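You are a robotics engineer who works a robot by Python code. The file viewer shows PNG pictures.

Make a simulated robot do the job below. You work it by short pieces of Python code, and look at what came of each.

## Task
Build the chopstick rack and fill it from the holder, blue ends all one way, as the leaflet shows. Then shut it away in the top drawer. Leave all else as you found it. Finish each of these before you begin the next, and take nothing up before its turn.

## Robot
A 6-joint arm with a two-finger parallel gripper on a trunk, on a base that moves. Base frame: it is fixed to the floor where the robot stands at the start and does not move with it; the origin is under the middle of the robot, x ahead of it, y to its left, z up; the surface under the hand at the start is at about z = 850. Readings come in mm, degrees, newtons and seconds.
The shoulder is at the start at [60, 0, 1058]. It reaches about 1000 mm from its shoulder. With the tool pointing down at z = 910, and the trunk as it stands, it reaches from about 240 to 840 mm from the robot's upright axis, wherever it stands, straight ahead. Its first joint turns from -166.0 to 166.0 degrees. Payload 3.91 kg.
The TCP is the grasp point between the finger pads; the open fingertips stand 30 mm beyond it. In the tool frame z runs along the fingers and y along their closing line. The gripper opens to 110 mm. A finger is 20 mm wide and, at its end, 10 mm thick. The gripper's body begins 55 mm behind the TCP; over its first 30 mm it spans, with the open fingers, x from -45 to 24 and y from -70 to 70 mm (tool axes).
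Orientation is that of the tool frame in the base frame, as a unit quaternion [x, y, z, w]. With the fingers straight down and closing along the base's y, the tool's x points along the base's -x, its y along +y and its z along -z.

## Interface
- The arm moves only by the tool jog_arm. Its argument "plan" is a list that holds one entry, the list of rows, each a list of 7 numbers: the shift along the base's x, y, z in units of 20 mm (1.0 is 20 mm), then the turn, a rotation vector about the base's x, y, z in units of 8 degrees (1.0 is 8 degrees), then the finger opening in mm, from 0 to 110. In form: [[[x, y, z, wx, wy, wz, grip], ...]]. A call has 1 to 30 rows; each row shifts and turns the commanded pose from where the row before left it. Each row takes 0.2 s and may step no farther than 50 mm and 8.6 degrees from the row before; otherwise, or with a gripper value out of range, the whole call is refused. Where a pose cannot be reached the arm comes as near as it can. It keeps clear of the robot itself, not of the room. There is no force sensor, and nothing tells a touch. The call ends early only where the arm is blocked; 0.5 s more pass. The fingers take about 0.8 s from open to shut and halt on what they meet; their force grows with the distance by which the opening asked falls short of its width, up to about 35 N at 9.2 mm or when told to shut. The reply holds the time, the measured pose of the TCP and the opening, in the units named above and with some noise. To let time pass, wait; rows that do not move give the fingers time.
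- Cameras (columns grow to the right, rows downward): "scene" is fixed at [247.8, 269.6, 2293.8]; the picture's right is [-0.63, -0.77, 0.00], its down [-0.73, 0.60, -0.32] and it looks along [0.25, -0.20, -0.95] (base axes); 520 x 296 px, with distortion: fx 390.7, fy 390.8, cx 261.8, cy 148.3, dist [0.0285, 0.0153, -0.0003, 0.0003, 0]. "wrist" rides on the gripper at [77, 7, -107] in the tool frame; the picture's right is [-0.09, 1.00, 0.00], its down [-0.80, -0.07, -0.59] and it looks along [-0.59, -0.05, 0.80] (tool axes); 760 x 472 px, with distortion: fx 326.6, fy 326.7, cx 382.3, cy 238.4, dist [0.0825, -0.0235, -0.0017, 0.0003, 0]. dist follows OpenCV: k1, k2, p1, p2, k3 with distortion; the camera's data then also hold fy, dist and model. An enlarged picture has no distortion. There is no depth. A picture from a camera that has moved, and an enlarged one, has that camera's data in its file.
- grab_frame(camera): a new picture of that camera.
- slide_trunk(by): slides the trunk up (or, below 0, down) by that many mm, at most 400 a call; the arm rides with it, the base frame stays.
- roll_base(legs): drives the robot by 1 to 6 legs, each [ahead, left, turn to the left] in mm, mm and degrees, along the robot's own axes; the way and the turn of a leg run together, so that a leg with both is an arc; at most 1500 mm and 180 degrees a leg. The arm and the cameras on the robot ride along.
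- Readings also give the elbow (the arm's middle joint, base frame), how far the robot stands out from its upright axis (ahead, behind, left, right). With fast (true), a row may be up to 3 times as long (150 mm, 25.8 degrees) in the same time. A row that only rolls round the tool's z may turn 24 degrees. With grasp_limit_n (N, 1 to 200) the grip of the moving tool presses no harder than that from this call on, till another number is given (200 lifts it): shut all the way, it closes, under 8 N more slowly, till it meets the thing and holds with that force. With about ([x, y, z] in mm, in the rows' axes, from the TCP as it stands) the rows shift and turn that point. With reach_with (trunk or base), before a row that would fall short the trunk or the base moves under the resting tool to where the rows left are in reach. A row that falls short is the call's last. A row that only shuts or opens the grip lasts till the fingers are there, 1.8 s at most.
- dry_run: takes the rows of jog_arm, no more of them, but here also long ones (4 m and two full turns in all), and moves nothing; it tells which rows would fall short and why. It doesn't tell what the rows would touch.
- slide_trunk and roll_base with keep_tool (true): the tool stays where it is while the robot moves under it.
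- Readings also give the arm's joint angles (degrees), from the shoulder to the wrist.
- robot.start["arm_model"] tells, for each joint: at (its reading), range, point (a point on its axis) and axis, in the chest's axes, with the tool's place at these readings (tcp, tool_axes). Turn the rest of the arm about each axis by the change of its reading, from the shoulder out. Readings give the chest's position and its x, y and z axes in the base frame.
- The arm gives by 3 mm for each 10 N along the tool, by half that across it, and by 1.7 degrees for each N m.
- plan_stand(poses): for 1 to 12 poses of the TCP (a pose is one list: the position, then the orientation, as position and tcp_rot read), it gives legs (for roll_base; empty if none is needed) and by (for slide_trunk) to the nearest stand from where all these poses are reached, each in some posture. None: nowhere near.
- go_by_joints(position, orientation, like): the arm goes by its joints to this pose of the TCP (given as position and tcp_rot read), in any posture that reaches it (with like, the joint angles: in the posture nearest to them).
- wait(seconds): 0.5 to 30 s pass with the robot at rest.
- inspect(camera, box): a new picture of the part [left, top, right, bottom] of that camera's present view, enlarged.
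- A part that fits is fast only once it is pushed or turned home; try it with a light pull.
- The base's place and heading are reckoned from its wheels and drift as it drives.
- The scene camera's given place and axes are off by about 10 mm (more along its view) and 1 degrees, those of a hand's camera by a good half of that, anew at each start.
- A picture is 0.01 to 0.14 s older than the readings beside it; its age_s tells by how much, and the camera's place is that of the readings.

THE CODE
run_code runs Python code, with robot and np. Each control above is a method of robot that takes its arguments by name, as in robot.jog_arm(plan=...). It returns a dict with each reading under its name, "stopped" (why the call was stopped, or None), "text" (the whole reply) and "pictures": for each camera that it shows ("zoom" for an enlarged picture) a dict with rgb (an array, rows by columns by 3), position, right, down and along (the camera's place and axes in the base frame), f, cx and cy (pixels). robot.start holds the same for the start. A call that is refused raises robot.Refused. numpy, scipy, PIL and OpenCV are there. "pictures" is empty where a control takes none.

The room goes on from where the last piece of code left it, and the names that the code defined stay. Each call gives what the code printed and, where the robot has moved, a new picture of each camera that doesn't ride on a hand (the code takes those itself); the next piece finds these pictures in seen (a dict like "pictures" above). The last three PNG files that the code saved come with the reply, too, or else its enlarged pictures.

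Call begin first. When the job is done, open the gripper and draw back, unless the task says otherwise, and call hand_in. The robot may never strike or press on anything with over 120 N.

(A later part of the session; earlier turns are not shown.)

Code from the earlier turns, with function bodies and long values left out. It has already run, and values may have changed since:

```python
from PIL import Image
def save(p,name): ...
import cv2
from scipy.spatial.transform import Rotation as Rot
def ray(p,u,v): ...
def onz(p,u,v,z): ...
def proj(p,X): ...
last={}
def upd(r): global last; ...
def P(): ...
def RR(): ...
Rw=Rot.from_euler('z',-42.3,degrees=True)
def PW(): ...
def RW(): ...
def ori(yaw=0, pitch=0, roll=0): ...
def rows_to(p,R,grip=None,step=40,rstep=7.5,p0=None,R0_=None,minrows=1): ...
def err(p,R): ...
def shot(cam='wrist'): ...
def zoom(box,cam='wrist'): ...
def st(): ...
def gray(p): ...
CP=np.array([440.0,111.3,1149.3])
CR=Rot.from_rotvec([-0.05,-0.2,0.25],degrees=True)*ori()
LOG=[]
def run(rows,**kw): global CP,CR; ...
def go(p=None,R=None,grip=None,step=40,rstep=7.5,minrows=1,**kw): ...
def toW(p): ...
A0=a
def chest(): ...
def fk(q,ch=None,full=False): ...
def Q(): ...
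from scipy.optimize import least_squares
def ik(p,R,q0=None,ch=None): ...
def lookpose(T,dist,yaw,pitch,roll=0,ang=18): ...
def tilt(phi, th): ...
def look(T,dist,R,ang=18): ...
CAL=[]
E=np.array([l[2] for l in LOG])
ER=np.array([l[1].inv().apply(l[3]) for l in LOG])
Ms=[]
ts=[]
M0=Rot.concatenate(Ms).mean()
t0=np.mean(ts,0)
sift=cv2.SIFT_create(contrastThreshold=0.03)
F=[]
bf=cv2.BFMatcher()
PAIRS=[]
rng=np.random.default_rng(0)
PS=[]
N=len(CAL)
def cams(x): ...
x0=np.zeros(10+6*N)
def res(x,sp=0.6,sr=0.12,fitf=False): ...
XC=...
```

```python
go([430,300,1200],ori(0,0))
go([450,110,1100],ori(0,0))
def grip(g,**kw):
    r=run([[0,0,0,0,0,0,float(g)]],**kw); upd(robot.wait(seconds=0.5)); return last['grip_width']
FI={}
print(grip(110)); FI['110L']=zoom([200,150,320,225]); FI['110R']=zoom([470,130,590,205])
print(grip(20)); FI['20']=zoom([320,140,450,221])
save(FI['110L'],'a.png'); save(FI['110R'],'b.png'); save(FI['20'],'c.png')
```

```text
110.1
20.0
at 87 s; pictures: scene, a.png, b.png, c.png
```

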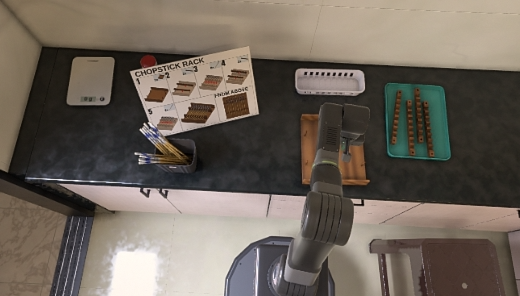

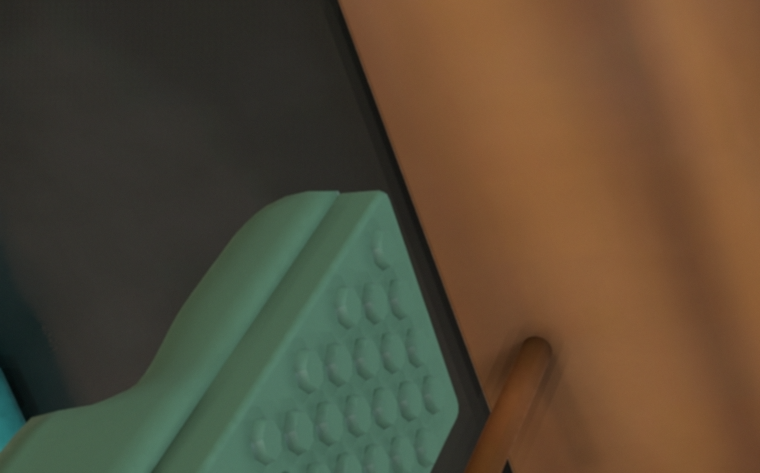

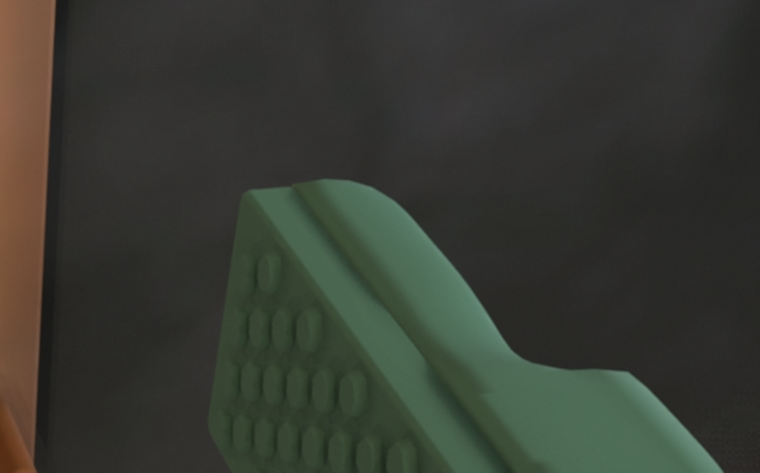

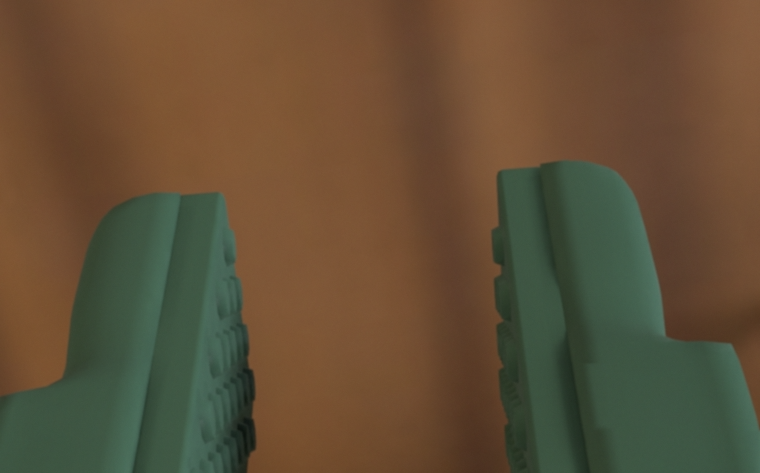

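```python
MC=M0*Rot.from_rotvec(XC[:3],degrees=True); TC=t0+XC[3:6]
def tray(p,u,v): # ray in tool frame
    w=MC.apply([(u-p['cx'])/p['f'],(v-p['cy'])/p['f'],1]); return w/np.linalg.norm(w)
def tri(rays):
    A=np.zeros((3,3));b=np.zeros(3)
    for o,w in rays:
        Pm=np.eye(3)-np.outer(w,w); A+=Pm; b+=Pm@o
    X=np.linalg.solve(A,b)
    return X,[round(float(np.linalg.norm(np.cross(X-o,w))),2) for o,w in rays]
L=tri([(TC+[0,55.05,0],tray(FI['110L'],387,191)),(TC+[0,10,0],tray(FI['20'],223,193))]); print(L)
Rr=tri([(TC-[0,55.05,0],tray(FI['110R'],244,191)),(TC-[0,10,0],tray(FI['20'],498,170))]); print(Rr)
g=Rr[0][1]-L[0][1]
print(tri([(TC+[0,55.05+g/2,0],tray(FI['110L'],459,408)),(TC-[0,55.05+g/2,0],tray(FI['110R'],209,422))]))
print(tri([(TC+[0,55.05+g/2,0],tray(FI['110L'],387,191)),(TC-[0,55.05+g/2,0],tray(FI['110R'],244,191))]))
E=np.array([l[2] for l in LOG]); ER=np.array([l[1].inv().apply(l[3]) for l in LOG])
print(len(LOG),E.mean(0),E.std(0),ER.mean(0),ER.std(0))
print(grip(0)); a=zoom([320,140,450,221]); save(a,'a.png'); FI['0']=a; save(shot(),'b.png')
```

```text
(array([ 8.27, -1.01, 33.87]), [0.1, 0.1])
(array([ 8.49,  0.74, 33.03]), [0.09, 0.09])
(array([-10.67,  -0.09,  33.49]), [0.07, 0.07])
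(array([ 8.37,  0.02, 33.49]), [0.17, 0.17])
20 [-0.09 -0.42  0.59] [0.96 0.98 1.12] [-0.11  0.1   0.06] [0.19 0.1  0.16]
0.1
at 88 s; pictures: scene, a.png, b.png
```

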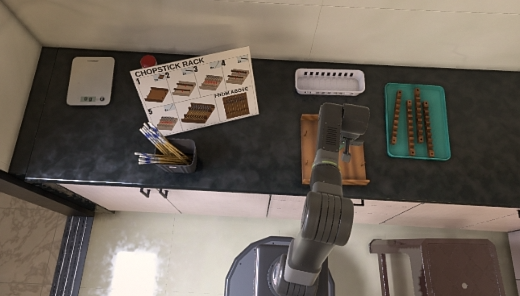

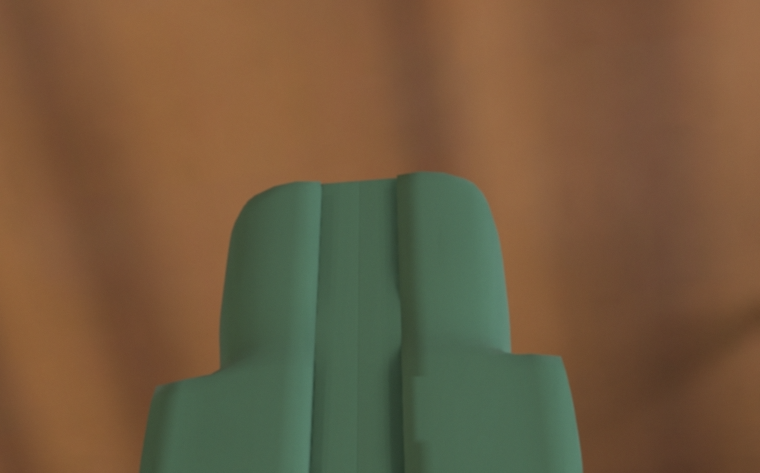

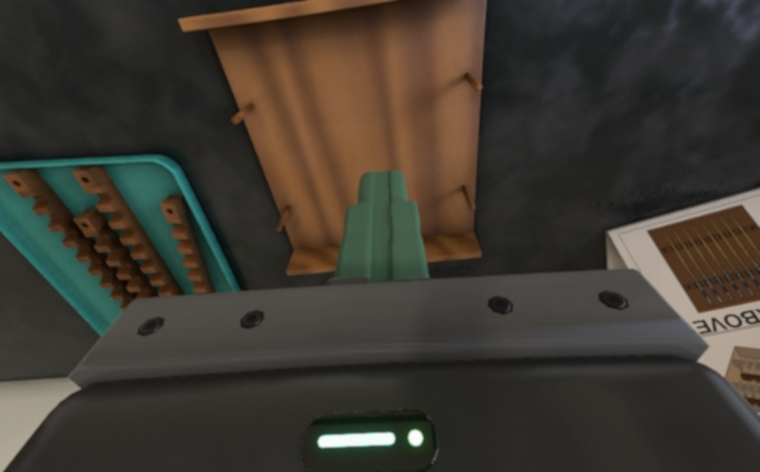

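```python
TC=np.array([74.95,5.86,-109.2])
dl=Rot.from_rotvec([-0.11,0.1,0.06],degrees=True)
CR=CR*dl; MC=dl.inv()*MC; TC=dl.inv().apply(TC); CP=CP+[-0.1,-0.4,0.6]; LOG=[]
def fixcam(q):
    Rc=(q['CR']*MC).as_matrix()
    q['position']=q['CP']+q['CR'].apply(TC); q['right'],q['down'],q['along']=Rc.T
    return q
def shot(cam='wrist'):
    q=toW(robot.grab_frame(camera=cam)['pictures'][cam]); return fixcam(q) if cam=='wrist' else q
def zoom(box,cam='wrist'):
    q=toW(robot.inspect(camera=cam,box=[int(round(b)) for b in box])['pictures']['zoom']); return fixcam(q) if cam=='wrist' else q
for uv in [(218,372),(155,385),(510,352),(560,355),(222,340)]:
    w=tray(FI['0'],*uv); print(uv,TC+w*(10-TC[0])/w[0])
fixcam(A0)
for uv in [(256,36),(314,270),(316,113),(350,29),(373,266),(439,87)]: print(onz(A0,*uv,872))
print(chest()[0])
go([470,110,1120],ori(0,0),110)
a=shot(); save(a,'a.png'); B0=a
```

```text
(218, 372) [10.   -9.59  1.41]
(155, 385) [ 10.   -13.75   0.34]
(510, 352) [10.    9.91  1.13]
(560, 355) [10.   13.15  0.26]
(222, 340) [10.   -9.57  5.65]
[ 515.23 -296.21  872.  ]
[ 734.48 -291.66  872.  ]
[ 573.51 -259.76  872.  ]
[ 516.2  -221.74  872.  ]
[ 734.4  -225.56  872.  ]
[ 562.37 -152.43  872.  ]
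[ -26.89  234.45 1056.6 ]
at 89 s; pictures: scene, a.png
```

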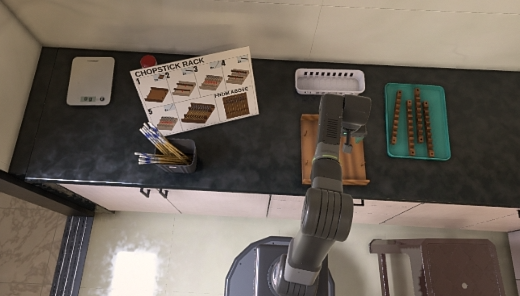

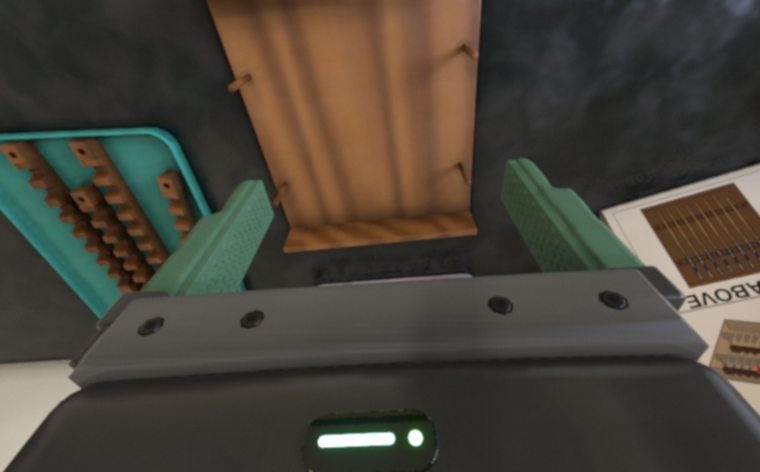

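```python
def basepose():
    x,y,h=last['robot x, y, heading']; return Rw.inv().apply([x,y,0]),Rot.from_euler('z',h+42.3,degrees=True)
def roll(legs,**kw):
    global CP,CR,LOG
    b0,r0=basepose(); r=upd(robot.roll_base(legs=legs,**kw)); upd(robot.wait(seconds=0.5)); b1,r1=basepose()
    if not kw.get('keep_tool'):
        d=r1*r0.inv(); CP=b1+d.apply(CP-b0); CR=d*CR
    LOG=[]; print('base',b1,last['robot x, y, heading'][2],'reading-cmd',PW()-CP,(RW()*CR.inv()).as_rotvec(degrees=True))
    return r
roll([[0,-140,0]])
go([460,110,1120],ori(0,0),110)
a=shot(); save(a,'a.png'); B0=a
def zat(X,w=127):
    p=fixcam(dict(CP=CP.copy(),CR=CR,f=326.6,fy=326.7,cx=382.3,cy=238.4,dist=[0.0825,-0.0235,-0.0017,0.0003,0]))
    u,v=proj(p,X)[0]; h=w*472/760
    u=np.clip(u,w/2,760-w/2); v=np.clip(v,h/2,472-h/2)
    return zoom([u-w/2,v-h/2,u+w/2,v+h/2])
def mosaic(ps,name,cols=2,crop=None,scale=1):
    ims=[p['rgb'] if isinstance(p,dict) else p for p in ps]
    h=max(i.shape[0] for i in ims); w=max(i.shape[1] for i in ims); rows=(len(ims)+cols-1)//cols
    M=np.zeros((rows*h,cols*w,3),np.uint8)
    for k,i in enumerate(ims): M[k//cols*h:k//cols*h+i.shape[0],k%cols*w:k%cols*w+i.shape[1]]=i
    if scale!=1: M=cv2.resize(M,None,fx=scale,fy=scale,interpolation=cv2.INTER_AREA)
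    Image.fromarray(M).save(name)
```

```text
base [-25.4   94.92   0.  ] -42.0 reading-cmd [ 1.24 -1.23  1.1 ] [0.11 0.04 0.2 ]
at 93 s; pictures: scene, a.png
```

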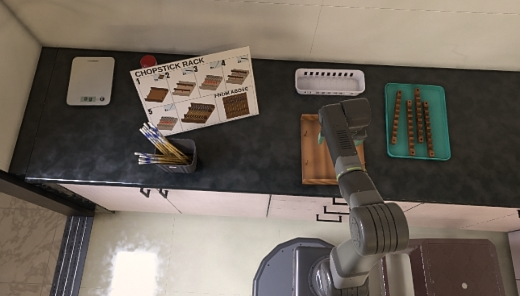

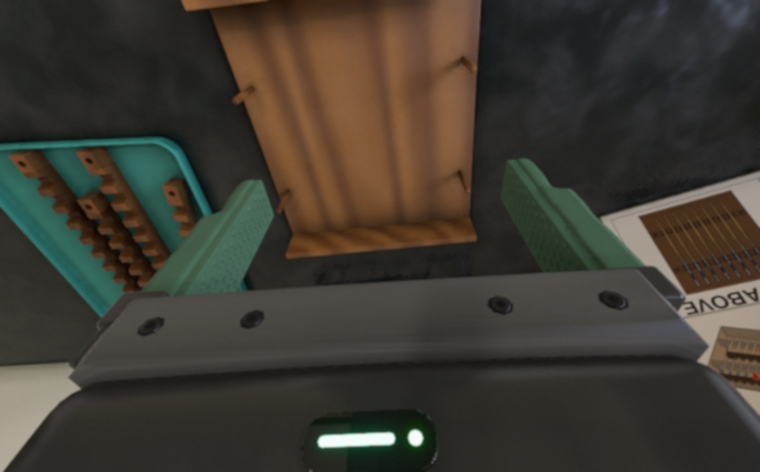

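```python
pg=[onz(B0,*uv,900) for uv in [(236,100),(474,69),(279,211),(468,191)]]
print(np.array(pg))
def crop(p,X,r=95,mark=True,sc=1):
    u,v=proj(p,X)[0]; u0,v0=int(round(u))-r,int(round(v))-r
    im=cv2.warpAffine(p['rgb'],np.float32([[sc,0,-u0*sc],[0,sc,-v0*sc]]),(int(2*r*sc),int(2*r*sc)),flags=cv2.INTER_CUBIC)
    im=np.clip(255*(im/255.)**0.7,0,255).astype(np.uint8)
    if mark:
        c=(int(round((u-u0)*sc)),int(round((v-v0)*sc)))
        for d in [(1,0),(-1,0),(0,1),(0,-1)]: cv2.line(im,(c[0]+4*d[0],c[1]+4*d[1]),(c[0]+10*d[0],c[1]+10*d[1]),(0,255,255),1)
    q=dict(p); q['rgb']=im; q['cx']=(p['cx']-u0)*sc; q['cy']=(p['cy']-v0)*sc; q['f']=p['f']*sc
    if 'fy' in q: q['fy']=p['fy']*sc
    return q
grip(0)
PV=[]
for p,R in [([470,110,1100],ori(0,0)),([520,130,1130],ori(80,0)),([520,100,1130],ori(-80,0))]:
    go(p,R); upd(robot.wait(seconds=0.5)); PV.append([zat(X) for X in pg])
PVc=[[crop(p,X,125) for p,X in zip(v,pg)] for v in PV]
mosaic(sum(PVc,[]),'a.png',4); save(shot(),'b.png')
```

```text
[[458.11 -28.2  900.  ]
 [450.8  191.98 900.  ]
 [580.7  -23.39 900.  ]
 [573.23 196.41 900.  ]]
at 105 s; pictures: scene, a.png, b.png
```

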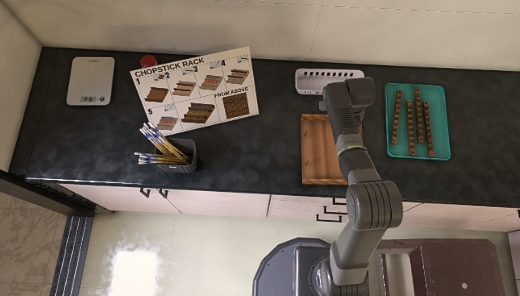

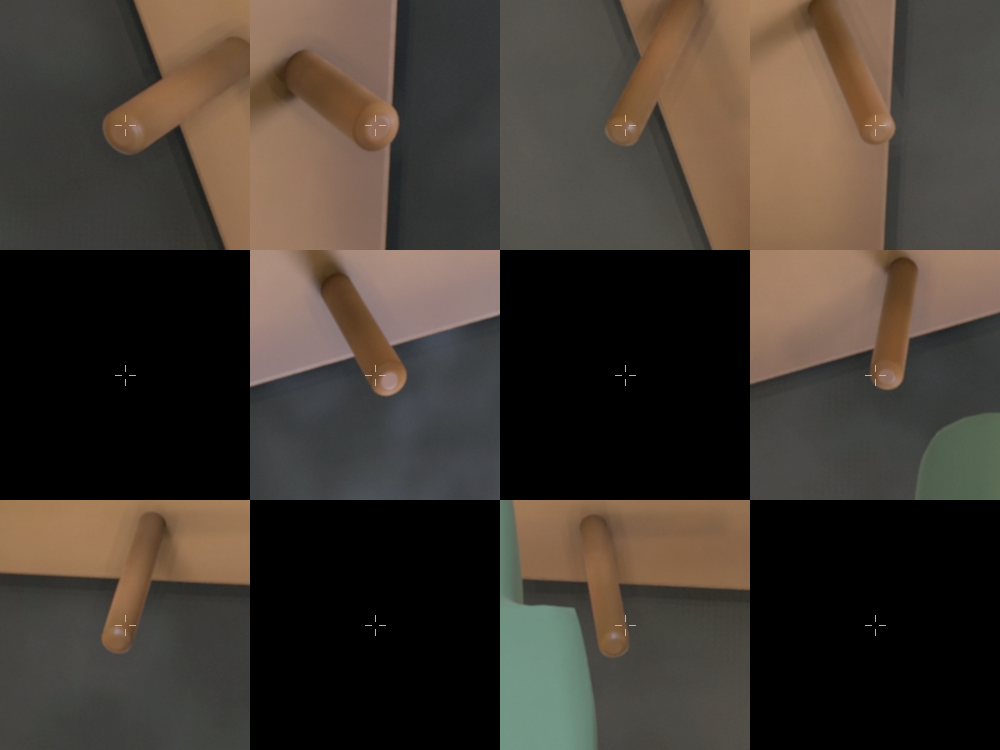

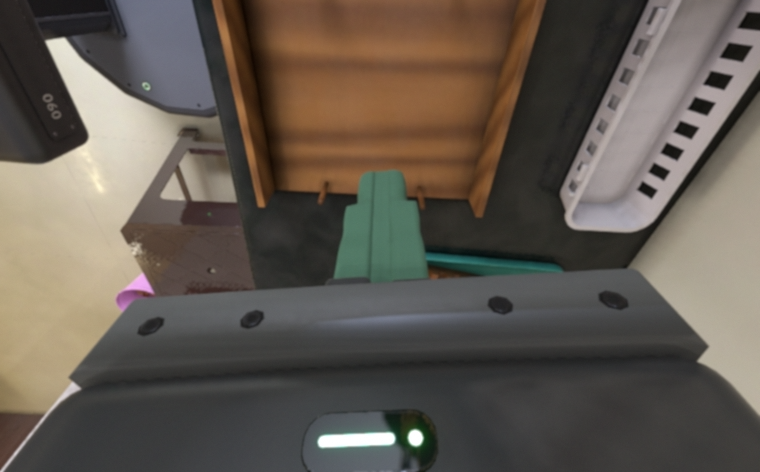

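```python
def trip(obs): return tri([ray(p,u,v) for p,(u,v) in obs])
pk={0:[(0,(124,133)),(2,(116,141))],1:[(0,(131,130)),(1,(139,131))],2:[(0,(122,132)),(2,(114,143))],3:[(0,(129,131)),(1,(136,127))]}
PEG=[]
for k in range(4):
    X,e=trip([(PVc[v][k],uv) for v,uv in pk[k]]); print(X,e); PEG.append(X)
PEG=np.array(PEG)
print(np.linalg.norm(PEG[0]-PEG[1]),np.linalg.norm(PEG[2]-PEG[3]),np.linalg.norm(PEG[0]-PEG[2]),np.linalg.norm(PEG[1]-PEG[3]))
print(trip([(PVc[0][0],(235,55)),(PVc[2][0],(152,25))]),trip([(PVc[0][1],(53,68)),(PVc[1][1],(85,36))]))
grip(110)
go([500,-50,1120],ori(0,0))
go([570,-230,1080],ori(0,0)); upd(robot.wait(seconds=0.5)); A1=shot(); save(A1,'a.png'); print(Q())
```

```text
[457.64 -25.37 909.4 ] [0.93, 0.93]
[449.91 190.58 908.2 ] [0.25, 0.25]
[577.06 -21.13 909.27] [0.86, 0.86]
[570.25 194.92 906.84] [0.44, 0.44]
216.08661939129775 216.1711145672351 119.4936818939794 120.41941711126957
(array([457.82, -26.02, 859.95]), [0.92, 0.92]) (array([449.7 , 190.71, 856.18]), [0.3, 0.3])
[ 25.4  45.8  53.5  -0.1  80.6 -25.1]
at 111 s; pictures: scene, a.png
```

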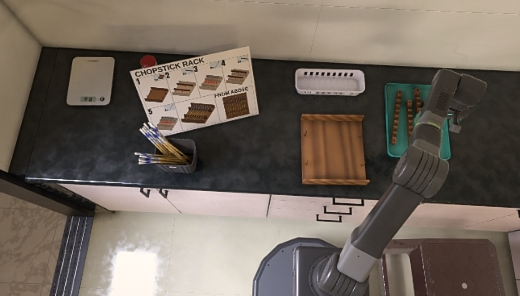

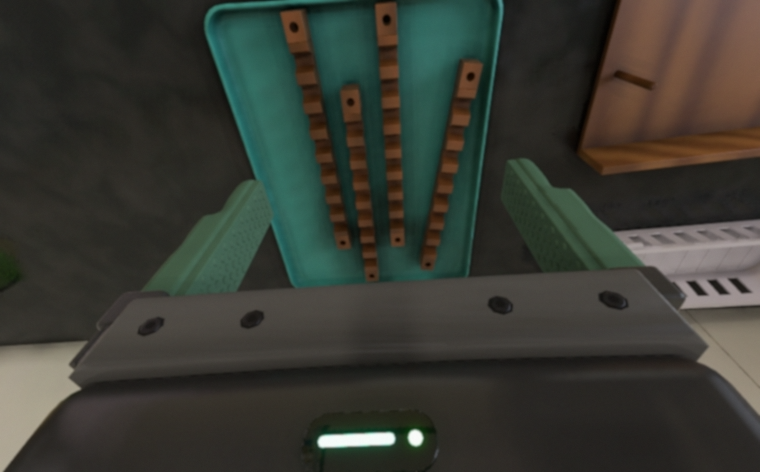

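```python
huv=[(470,76),(427,264),(386,19),(397,239),(350,101),(372,275),(294,26),(343,242)]
hg=[onz(A1,*uv,875) for uv in huv]
print(np.array(hg))
HV=[[zat(X) for X in hg]]
grip(0)
go([640,-160,1120],ori(-60,0)); upd(robot.wait(seconds=0.5)); HV.append([zat(X) for X in hg]); A2=shot(); save(A2,'b.png')
HVc=[[crop(p,X,62,sc=2) for p,X in zip(v,hg)] for v in HV]
mosaic(sum(HVc,[]),'a.png',4)
```

```text
[[ 562.78 -154.37  875.  ]
 [ 775.86 -191.56  875.  ]
 [ 516.67 -223.18  875.  ]
 [ 732.6  -227.24  875.  ]
 [ 573.01 -260.32  875.  ]
 [ 788.87 -263.54  875.  ]
 [ 515.27 -295.98  875.  ]
 [ 731.45 -292.74  875.  ]]
at 116 s; pictures: scene, b.png, a.png
```

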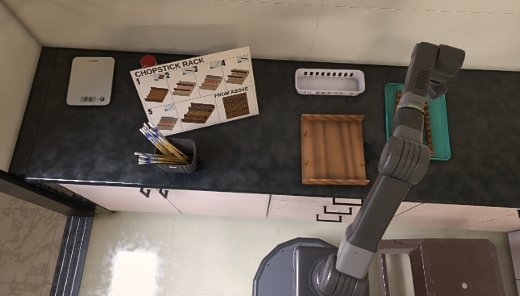

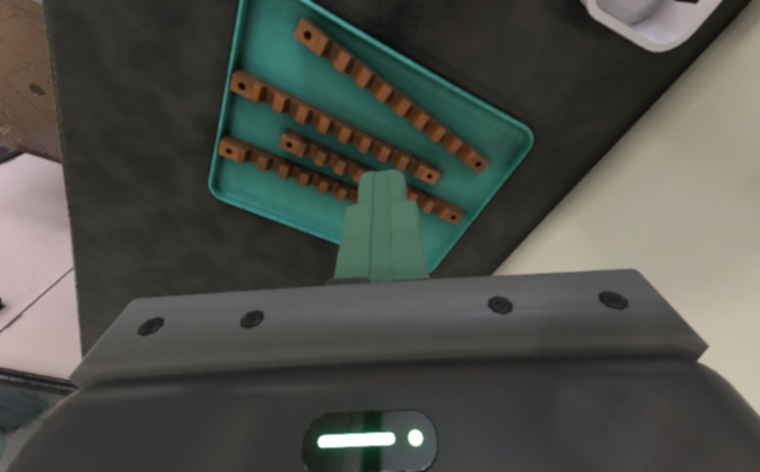

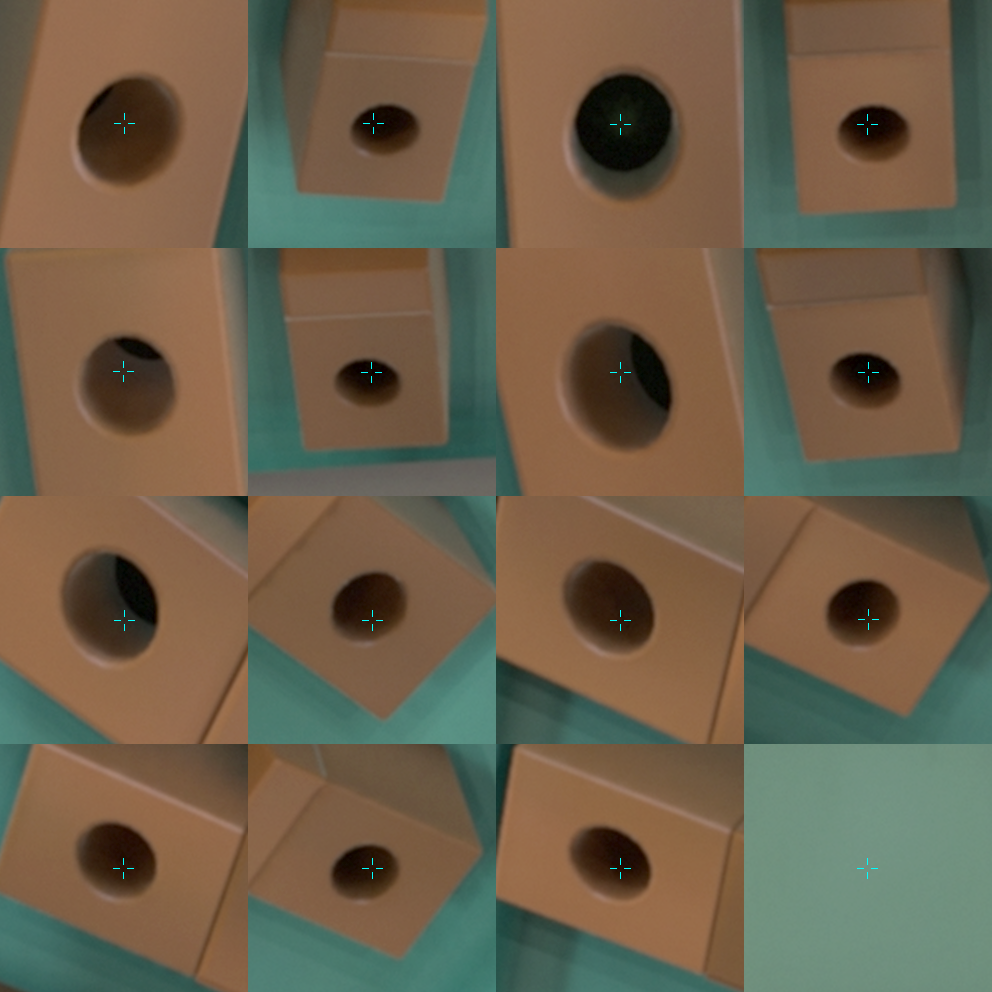

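```python
h0=[(128,129),(385,130),(623,133),(874,133),(126,385),(368,383),(616,385),(866,380)]
h1=[(110,605),(369,607),(608,607),(863,613),(116,860),(365,872),(610,863),None]
HOLE=[]
for k in range(8):
    a=(h0[k][0]%248,h0[k][1]%248)
    if h1[k]:
        b=(h1[k][0]%248,h1[k][1]%248); X,e=trip([(HVc[0][k],a),(HVc[1][k],b)]); print(X,e)
for z in (875,):
    H=np.array([onz(HVc[0][k],h0[k][0]%248,h0[k][1]%248,z) for k in range(8)])
    print(H,[np.linalg.norm(H[2*i]-H[2*i+1]) for i in range(4)])
p=HVc[0][2]
print('hole d',np.linalg.norm(onz(p,565-496,133,875)-onz(p,680-496,131,875)),'bar w',np.linalg.norm(onz(p,505-496,133,875)-onz(p,742-496,125,875)))
p=HVc[0][3]
print('hole d',np.linalg.norm(onz(p,838-744,134,875)-onz(p,910-744,132,875)),'bar w',np.linalg.norm(onz(p,800-744,213,875)-onz(p,956-744,207,875)), onz(p,878-744,210,875)-H[3], onz(p,868-744,54,875)-H[3])
p=PVc[0][1]; print('peg d',np.linalg.norm(onz(p,103,125,906)-onz(p,149,125,906)))
save(zoom([230,0,500,168]),'a.png')
```

```text
[ 562.26 -154.03  876.83] [0.69, 0.69]
[ 773.92 -190.25  877.78] [0.53, 0.53]
[ 516.51 -222.53  876.54] [0.73, 0.73]
[ 731.29 -226.29  877.63] [0.52, 0.52]
[ 572.91 -259.46  877.19] [0.75, 0.75]
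[ 787.53 -263.4   877.67] [0.47, 0.47]
[ 515.3  -295.43  876.93] [0.76, 0.76]
[[ 563.18 -154.07  875.  ]
 [ 776.95 -190.27  875.  ]
 [ 517.17 -223.    875.  ]
 [ 733.79 -226.65  875.  ]
 [ 574.03 -260.24  875.  ]
 [ 790.54 -264.07  875.  ]
 [ 515.98 -296.43  875.  ]
 [ 732.4  -293.09  875.  ]] [np.float64(216.81954228418255), np.float64(216.65345606891697), np.float64(216.54938947507003), np.float64(216.43873875750668)]
hole d 7.609665133934999 bar w 15.679654673367985
hole d 7.228671702207452 bar w 15.90015089629325 [ 9.87 -0.18  0.  ] [-9.85 -0.01  0.  ]
peg d 6.19488273757182
at 116 s; pictures: a.png
```

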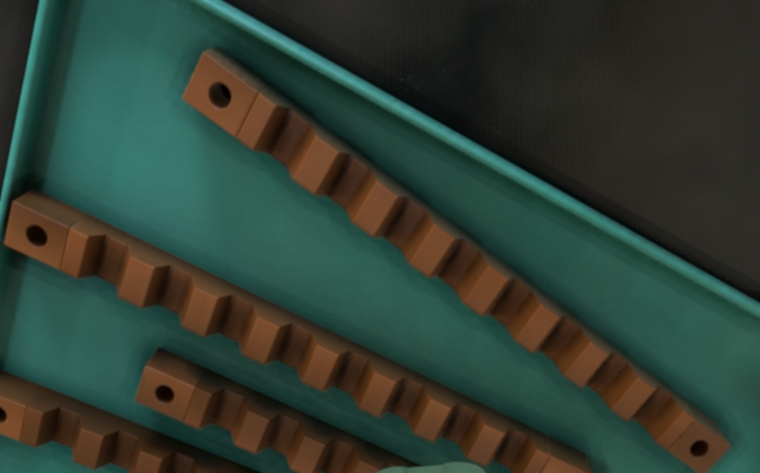

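```python
H=np.array([onz(HVc[0][k],h0[k][0]%248,h0[k][1]%248,876) for k in range(8)])
def bargrasp(i):
    d=H[2*i+1]-H[2*i]; d/=np.linalg.norm(d); p=H[2*i]+68*d; p[2]=888
    return p,ori(np.degrees(np.arctan2(d[1],d[0])))
gp,gR=bargrasp(0); print(gp)
go(gp+[0,0,120],gR,34)
go(gp+[0,0,35],gR,34,step=25); upd(robot.wait(seconds=0.5))
a=shot(); save(a,'a.png')
b=crop(zat(H[0]),H[0],150); save(b,'b.png'); print(PW()-CP,Q())
```

```text
[ 630.   -165.65  888.  ]
[ 1.15  0.54 -1.7 ] [17.9 58.6 56.3 -0.1 65.2 -8.1]
at 119 s; pictures: scene, a.png, b.png
```

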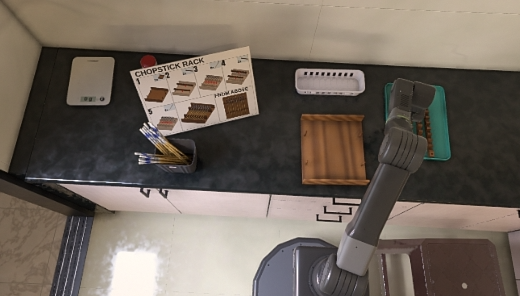

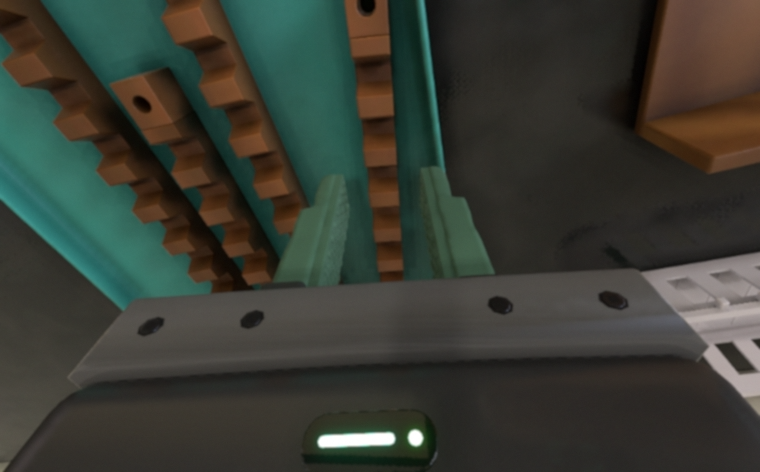

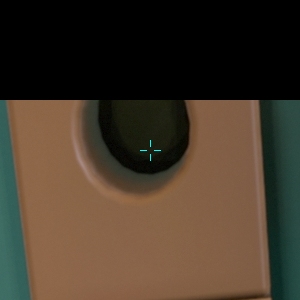

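```python
Hn=onz(b,133,128,876); print(Hn-H[0])
d=gR.apply([-1,0,0]); gp=Hn+57*d; gp[2]=888.5
go(gp+[0,0,35],gR,34); go(gp,gR,34,step=12); upd(robot.wait(seconds=0.5))
b=crop(zat(Hn),Hn,150); save(b,'b.png')
print(grip(0),PW()-CP)
save(shot(),'a.png')
c=crop(zat(Hn),Hn,150); save(c,'c.png')
```

```text
[-1.4  -0.72  0.  ]
14.7 [ 0.22  0.68 -2.4 ]
at 123 s; pictures: scene, b.png, a.png, c.png
```

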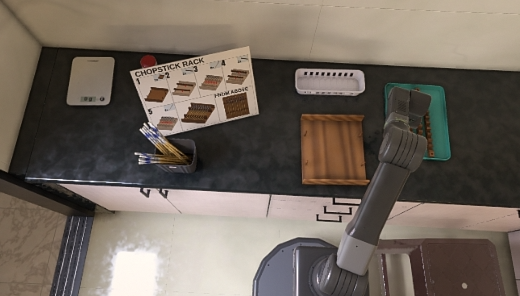

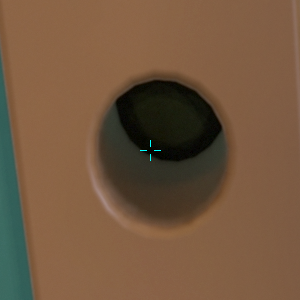

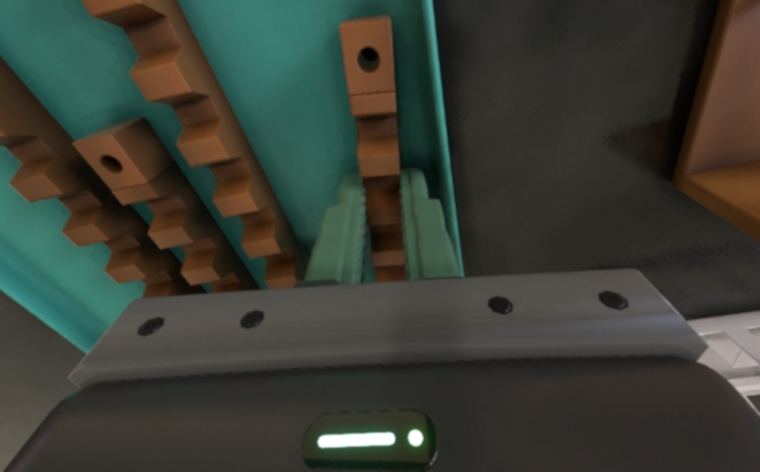

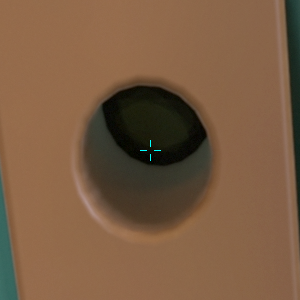

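```python
go(gp+[0,0,30],step=10); go(gp+[0,0,130],step=30)
c=crop(zat(CP+CR.apply([57,0,12])),CP+CR.apply([57,0,12]),150); save(c,'c.png')
for l in LOG: print(l[0],l[2],l[3])
yawR=91.9
go([520,-20,1040],ori(yawR)); upd(robot.wait(seconds=0.5))
a=shot(); save(a,'a.png'); print(Q(),last['grip_width'])
b=zoom([300,0,460,290]); save(b,'b.png')
```

```text
[ 460.  110. 1120.] [ 0.5  -0.19 -0.2 ] [-0.15  0.07 -0.01]
[ 460.  110. 1120.] [2.65 0.56 1.  ] [-0.23  0.28 -0.05]
[ 470.  110. 1100.] [ 1.08 -0.97  0.4 ] [-0.23  0.28 -0.05]
[ 520.  130. 1130.] [ 1.46 -1.9   0.4 ] [-0.05  0.16  0.47]
[ 520.  100. 1130.] [ 1.67 -0.51 -0.5 ] [0.07 0.22 0.04]
[ 520.  100. 1130.] [ 0.13 -0.15  0.3 ] [ 0.11 -0.04  0.2 ]
[ 500.  -50. 1120.] [ 0.71 -0.73 -0.5 ] [-0.11 -0.04  0.36]
[ 570. -230. 1080.] [ 0.04 -0.19  0.6 ] [-0.11 -0.04  0.1 ]
[ 570. -230. 1080.] [ 0.24 -0.55 -0.  ] [0.32 0.12 0.1 ]
[ 640. -160. 1120.] [1.68 0.41 0.1 ] [-0.23  0.04  0.12]
[ 630.   -165.65 1008.  ] [ 1.41 -0.04 -0.8 ] [-0.06  0.22  0.32]
[ 630.   -165.65  923.  ] [ 1.23  0.6  -2.1 ] [0.08 0.14 0.22]
[ 617.76 -164.53  923.5 ] [ 1.56  0.68 -0.5 ] [0.11 0.03 0.22]
[ 617.76 -164.53  888.5 ] [ 0.56  0.45 -2.7 ] [0.08 0.14 0.22]
[ 617.76 -164.53  888.5 ] [ 0.15  0.75 -2.4 ] [0.11 0.03 0.22]
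[ 617.76 -164.53  918.5 ] [ 0.53  1.23 -1.5 ] [0.05 0.25 0.22]
[ 617.76 -164.53 1018.5 ] [ 1.51 -0.45 -1.4 ] [0.05 0.25 0.22]
[  5.8  33.1  82.5  -0.2  64.4 -97.3] 14.7
at 130 s; pictures: scene, c.png, a.png, b.png
```

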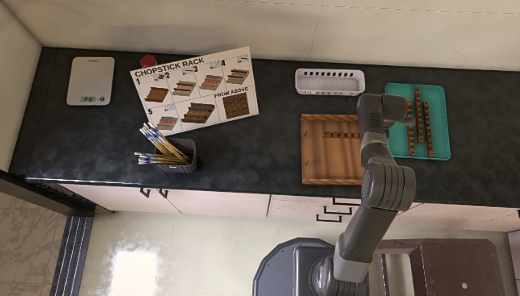

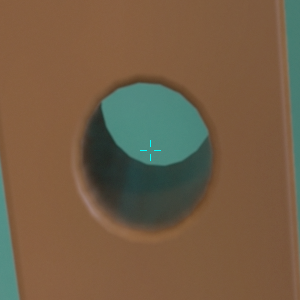

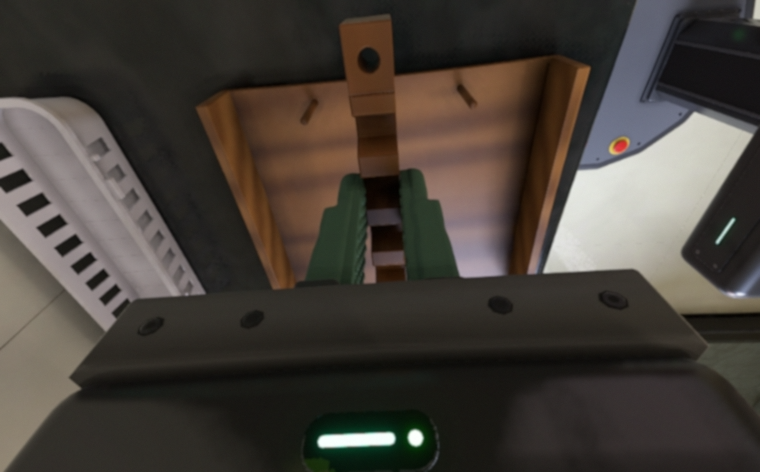

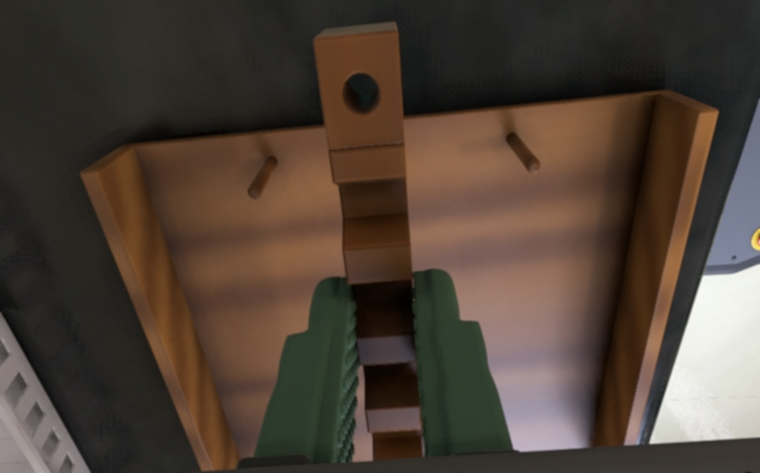

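```python
def intool(p,u,v,z):
    w=tray(p,u,v); return TC+w*(z-TC[2])/w[2]
for z in (10,11,12):
    print(z,'hole',intool(c,145,158,z),'w',intool(c,9,158,z)-intool(c,288,158,z))
    print('   end',intool(b,313,38,z),intool(b,398,31,z),' far',intool(b,372.5,433,z),intool(b,422,431,z), 'mid',intool(b,358,338,z),intool(b,414,335,z))
PV2=[]
for p,ks in [([520,-20,1040],(0,2)),([520,0,980],(0,2)),([515,190,1040],(1,3)),([515,215,980],(1,3))]:
    go(p,ori(yawR)); upd(robot.wait(seconds=0.5))
    for k in ks: PV2.append((k,crop(zat(PEG[k]),PEG[k],62,sc=2)))
mosaic([p for k,p in PV2],'a.png',4)
```

```text
10 hole [56.95 -0.18 10.  ] w [  1.3  -14.85   0.  ]
   end [66.73 -7.84 10.  ] [66.44  7.8  10.  ]  far [-30.83  -6.63  10.  ] [-31.31   7.71  10.  ] mid [ 1.68 -7.08 10.  ] [ 1.33  7.17 10.  ]
11 hole [56.79 -0.24 11.  ] w [  1.31 -14.98   0.  ]
   end [66.66 -7.95 11.  ] [66.37  7.81 11.  ]  far [-31.72  -6.73  11.  ] [-32.2    7.72  11.  ] mid [ 1.06 -7.19 11.  ] [ 0.71  7.18 11.  ]
12 hole [56.64 -0.29 12.  ] w [  1.33 -15.1    0.  ]
   end [66.59 -8.07 12.  ] [66.3   7.83 12.  ]  far [-32.61  -6.84  12.  ] [-33.1    7.74  12.  ] mid [ 0.45 -7.3  12.  ] [ 0.09  7.19 12.  ]
at 136 s; pictures: scene, a.png
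```

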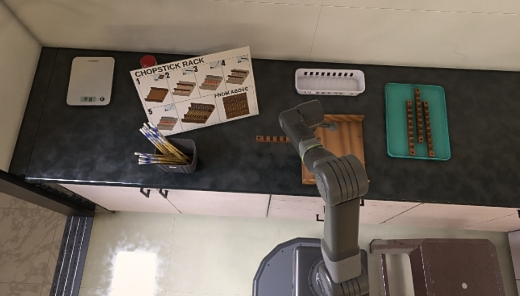

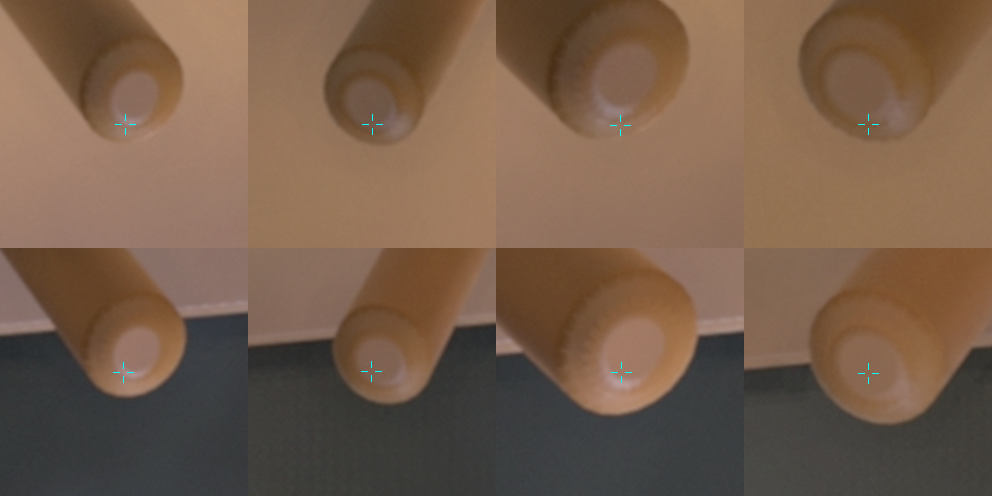

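```python
uvs=[(135,97),(121,101),(130,75),(113,83),(136,105),(131,113),(136,102),(122,115)]
PEGL=np.array([[-60,-108,0],[-60,108,0],[60,-108,0],[60,108,0.]])
def pegs(x): return Rot.from_euler('z',x[3],degrees=True).apply(PEGL)+x[:3]
def fitrack(obs,x0):
    def f(x):
        Pg=pegs(x); out=[]
        for k,p,uv in obs:
            o,w=ray(p,*uv); out.append(np.cross(Pg[k]-o,w))
        return np.concatenate(out)
    s=least_squares(f,x0); print('rack',s.x,'res',np.linalg.norm(s.fun.reshape(-1,3),axis=1)); return s.x
obs=[(k,p,uv) for (k,p),uv in zip(PV2,uvs)]
RK=fitrack(obs,[514,85,908,2]); print(pegs(RK))
for k,p,uv in obs: print(k,onz(p,*uv,RK[2]))
obs_old=[(k,PVc[v][k],uv) for k in range(4) for v,uv in pk[k]]
fitrack(obs_old,RK)
def barpose(knear,kfar,hole,ang,zbot,thick=22):
    # hole: top of near hole in the tool; ang: bar direction error (deg, about tool z) ; zbot: height of the bar's underside
    Pg=pegs(RK); d=Pg[kfar]-Pg[knear]
    R=ori(np.degrees(np.arctan2(d[1],d[0])))*Rot.from_euler('z',-ang,degrees=True)
    t=Pg[knear].copy(); t[2]=zbot+thick
    return t-R.apply(hole),R
hole=np.array([56.6,-0.29,12.2]); ang=-0.25
p,R=barpose(2,3,hole,ang,RK[2]+6); print(p,R.apply(hole+216*np.array([-np.cos(np.radians(ang)),-np.sin(np.radians(ang)),0]))+p)
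go([p[0],p[1],990],R); go(p,R,step=15); upd(robot.wait(seconds=0.5))
a=shot(); save(a,'a.png'); b=zat(pegs(RK)[2]); save(crop(b,pegs(RK)[2],200),'b.png'); print(PW()-CP)
```

```text
rack [513.36  83.47 908.65   2.06] res [0.23 0.1  0.6  0.45 0.16 0.29 0.37 0.41]
[[457.27 -26.62 908.65]
 [449.52 189.24 908.65]
 [577.2  -22.31 908.65]
 [569.45 193.55 908.65]]
0 [457.03 -26.63 908.65]
2 [577.11 -22.27 908.65]
0 [457.47 -27.21 908.65]
2 [577.29 -22.76 908.65]
1 [449.41 189.38 908.65]
3 [569.23 193.74 908.65]
1 [449.73 189.55 908.65]
3 [569.65 193.95 908.65]
rack [513.62  84.4  908.62   2.03] res [0.82 1.09 0.5  0.07 0.84 0.91 0.51 0.66]
[575.12  34.25 948.85] [569.45 193.55 936.65]
[ 1.54  0.49 -1.15]
at 139 s; pictures: scene, a.png, b.png
```

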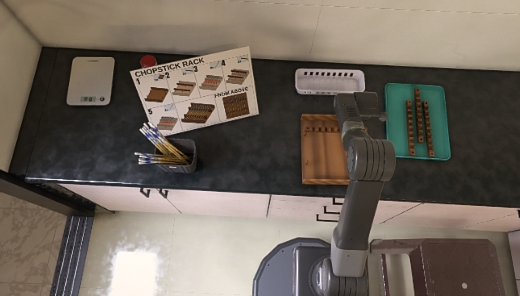

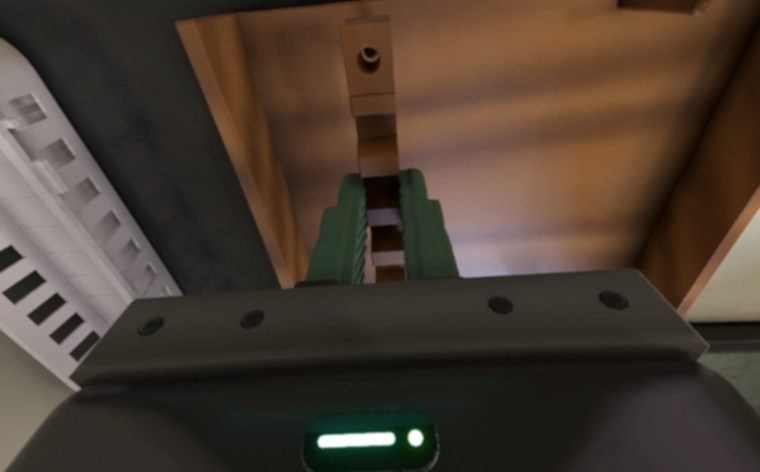

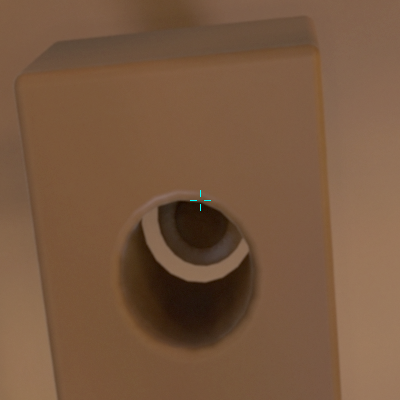

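```python
s0=zoom([290,108,377,158],'scene')
go(CP+[0,0,-6],step=3); s1=zoom([290,108,377,158],'scene')
go(CP+[0,0,-10],step=2.5); upd(robot.wait(seconds=0.5)); s2=zoom([290,108,377,158],'scene')
mosaic([s0,s1,s2],'a.png',2)
b=zoom([290,0,450,100]); save(b,'b.png'); print(PW()-CP,last['grip_width'])
```

```text
[ 2.15 -0.03 -1.25] 14.7
at 141 s; pictures: scene, a.png, b.png
```

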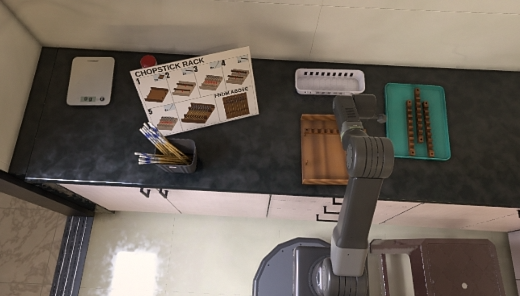

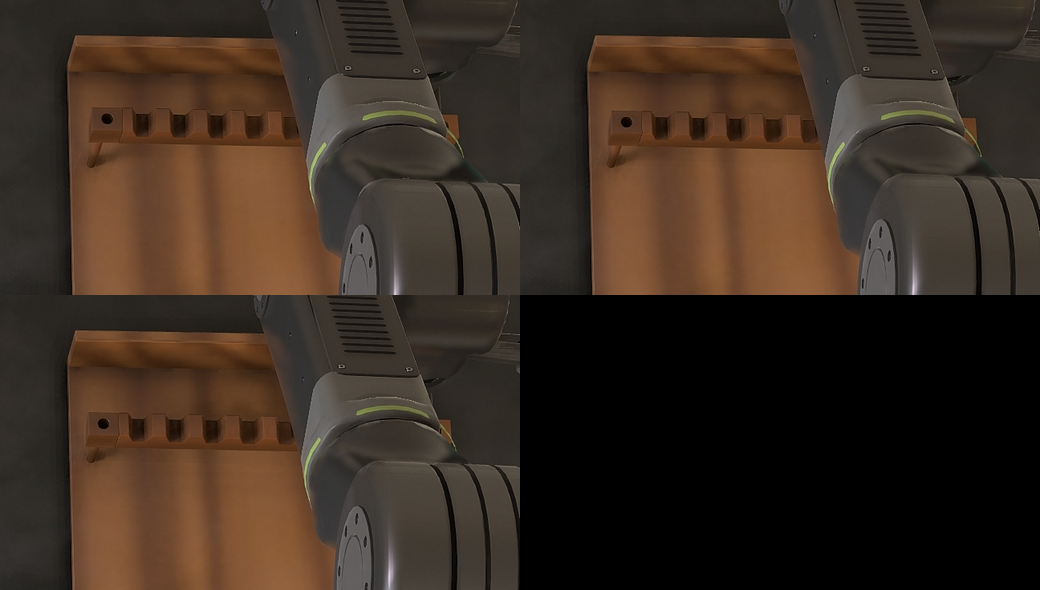

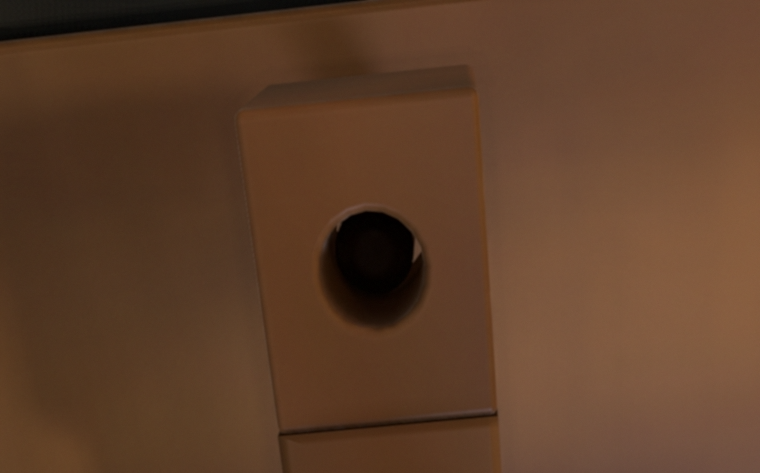

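```python
go(CP+[0,0,-20],step=4); s1=zoom([290,108,377,158],'scene'); print(PW()-CP)
go(CP+[0,0,-17],step=3); upd(robot.wait(seconds=0.5)); s2=zoom([290,108,377,158],'scene')
mosaic([s1,s2],'a.png',2)
b=zoom([290,0,450,100]); save(b,'b.png'); print(CP,PW()-CP,last['grip_width'])
```

```text
[ 0.67 -1.38 -0.25]
[575.12  34.25 895.85] [ 1.22 -0.34 -1.35] 14.7
at 145 s; pictures: scene, a.png, b.png
```

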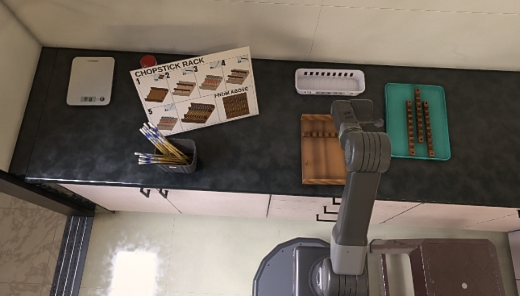

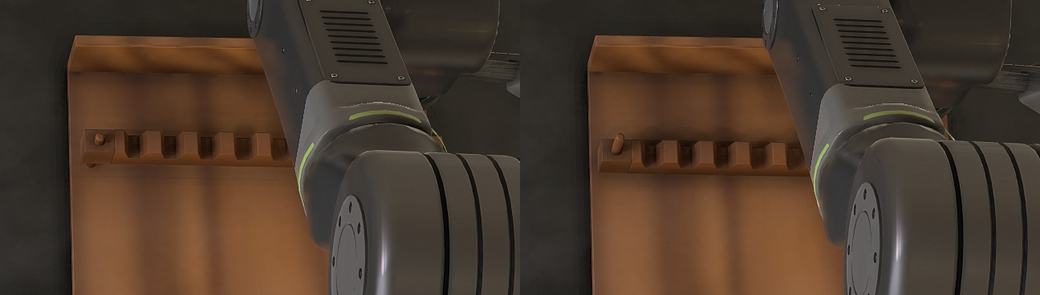

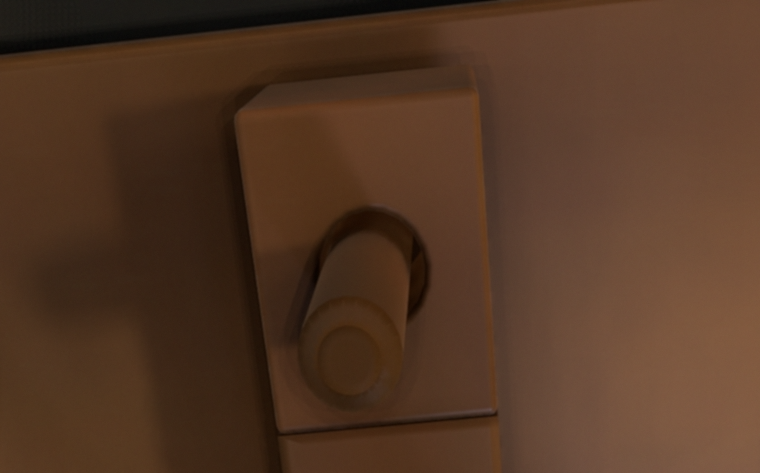

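```python
go(CP+[0,0,-2],step=2); b0=zoom([290,0,450,100]); print(grip(30)); b1=zoom([290,0,450,100]); mosaic([b0,b1],'b.png',2,scale=0.7)
go(CP+[0,0,40],step=15); go(CP+[0,0,90],step=40)
gp,gR=bargrasp(1); d=gR.apply([-1,0,0]); gp=H[2]+55*d; gp[2]=888.5
go(gp+[0,0,130],gR,28)
go(gp+[0,0,35],gR,28,step=25); upd(robot.wait(seconds=0.5))
a=shot(); save(a,'a.png')
b=crop(zat(H[2]),H[2],150); save(b,'c.png'); print(PW()-CP,Q())
```

```text
30.1
[ 0.81  1.89 -1.8 ] [ 24.7  55.5  62.5   0.   62.  -23.8]
at 154 s; pictures: scene, b.png, a.png, c.png
```

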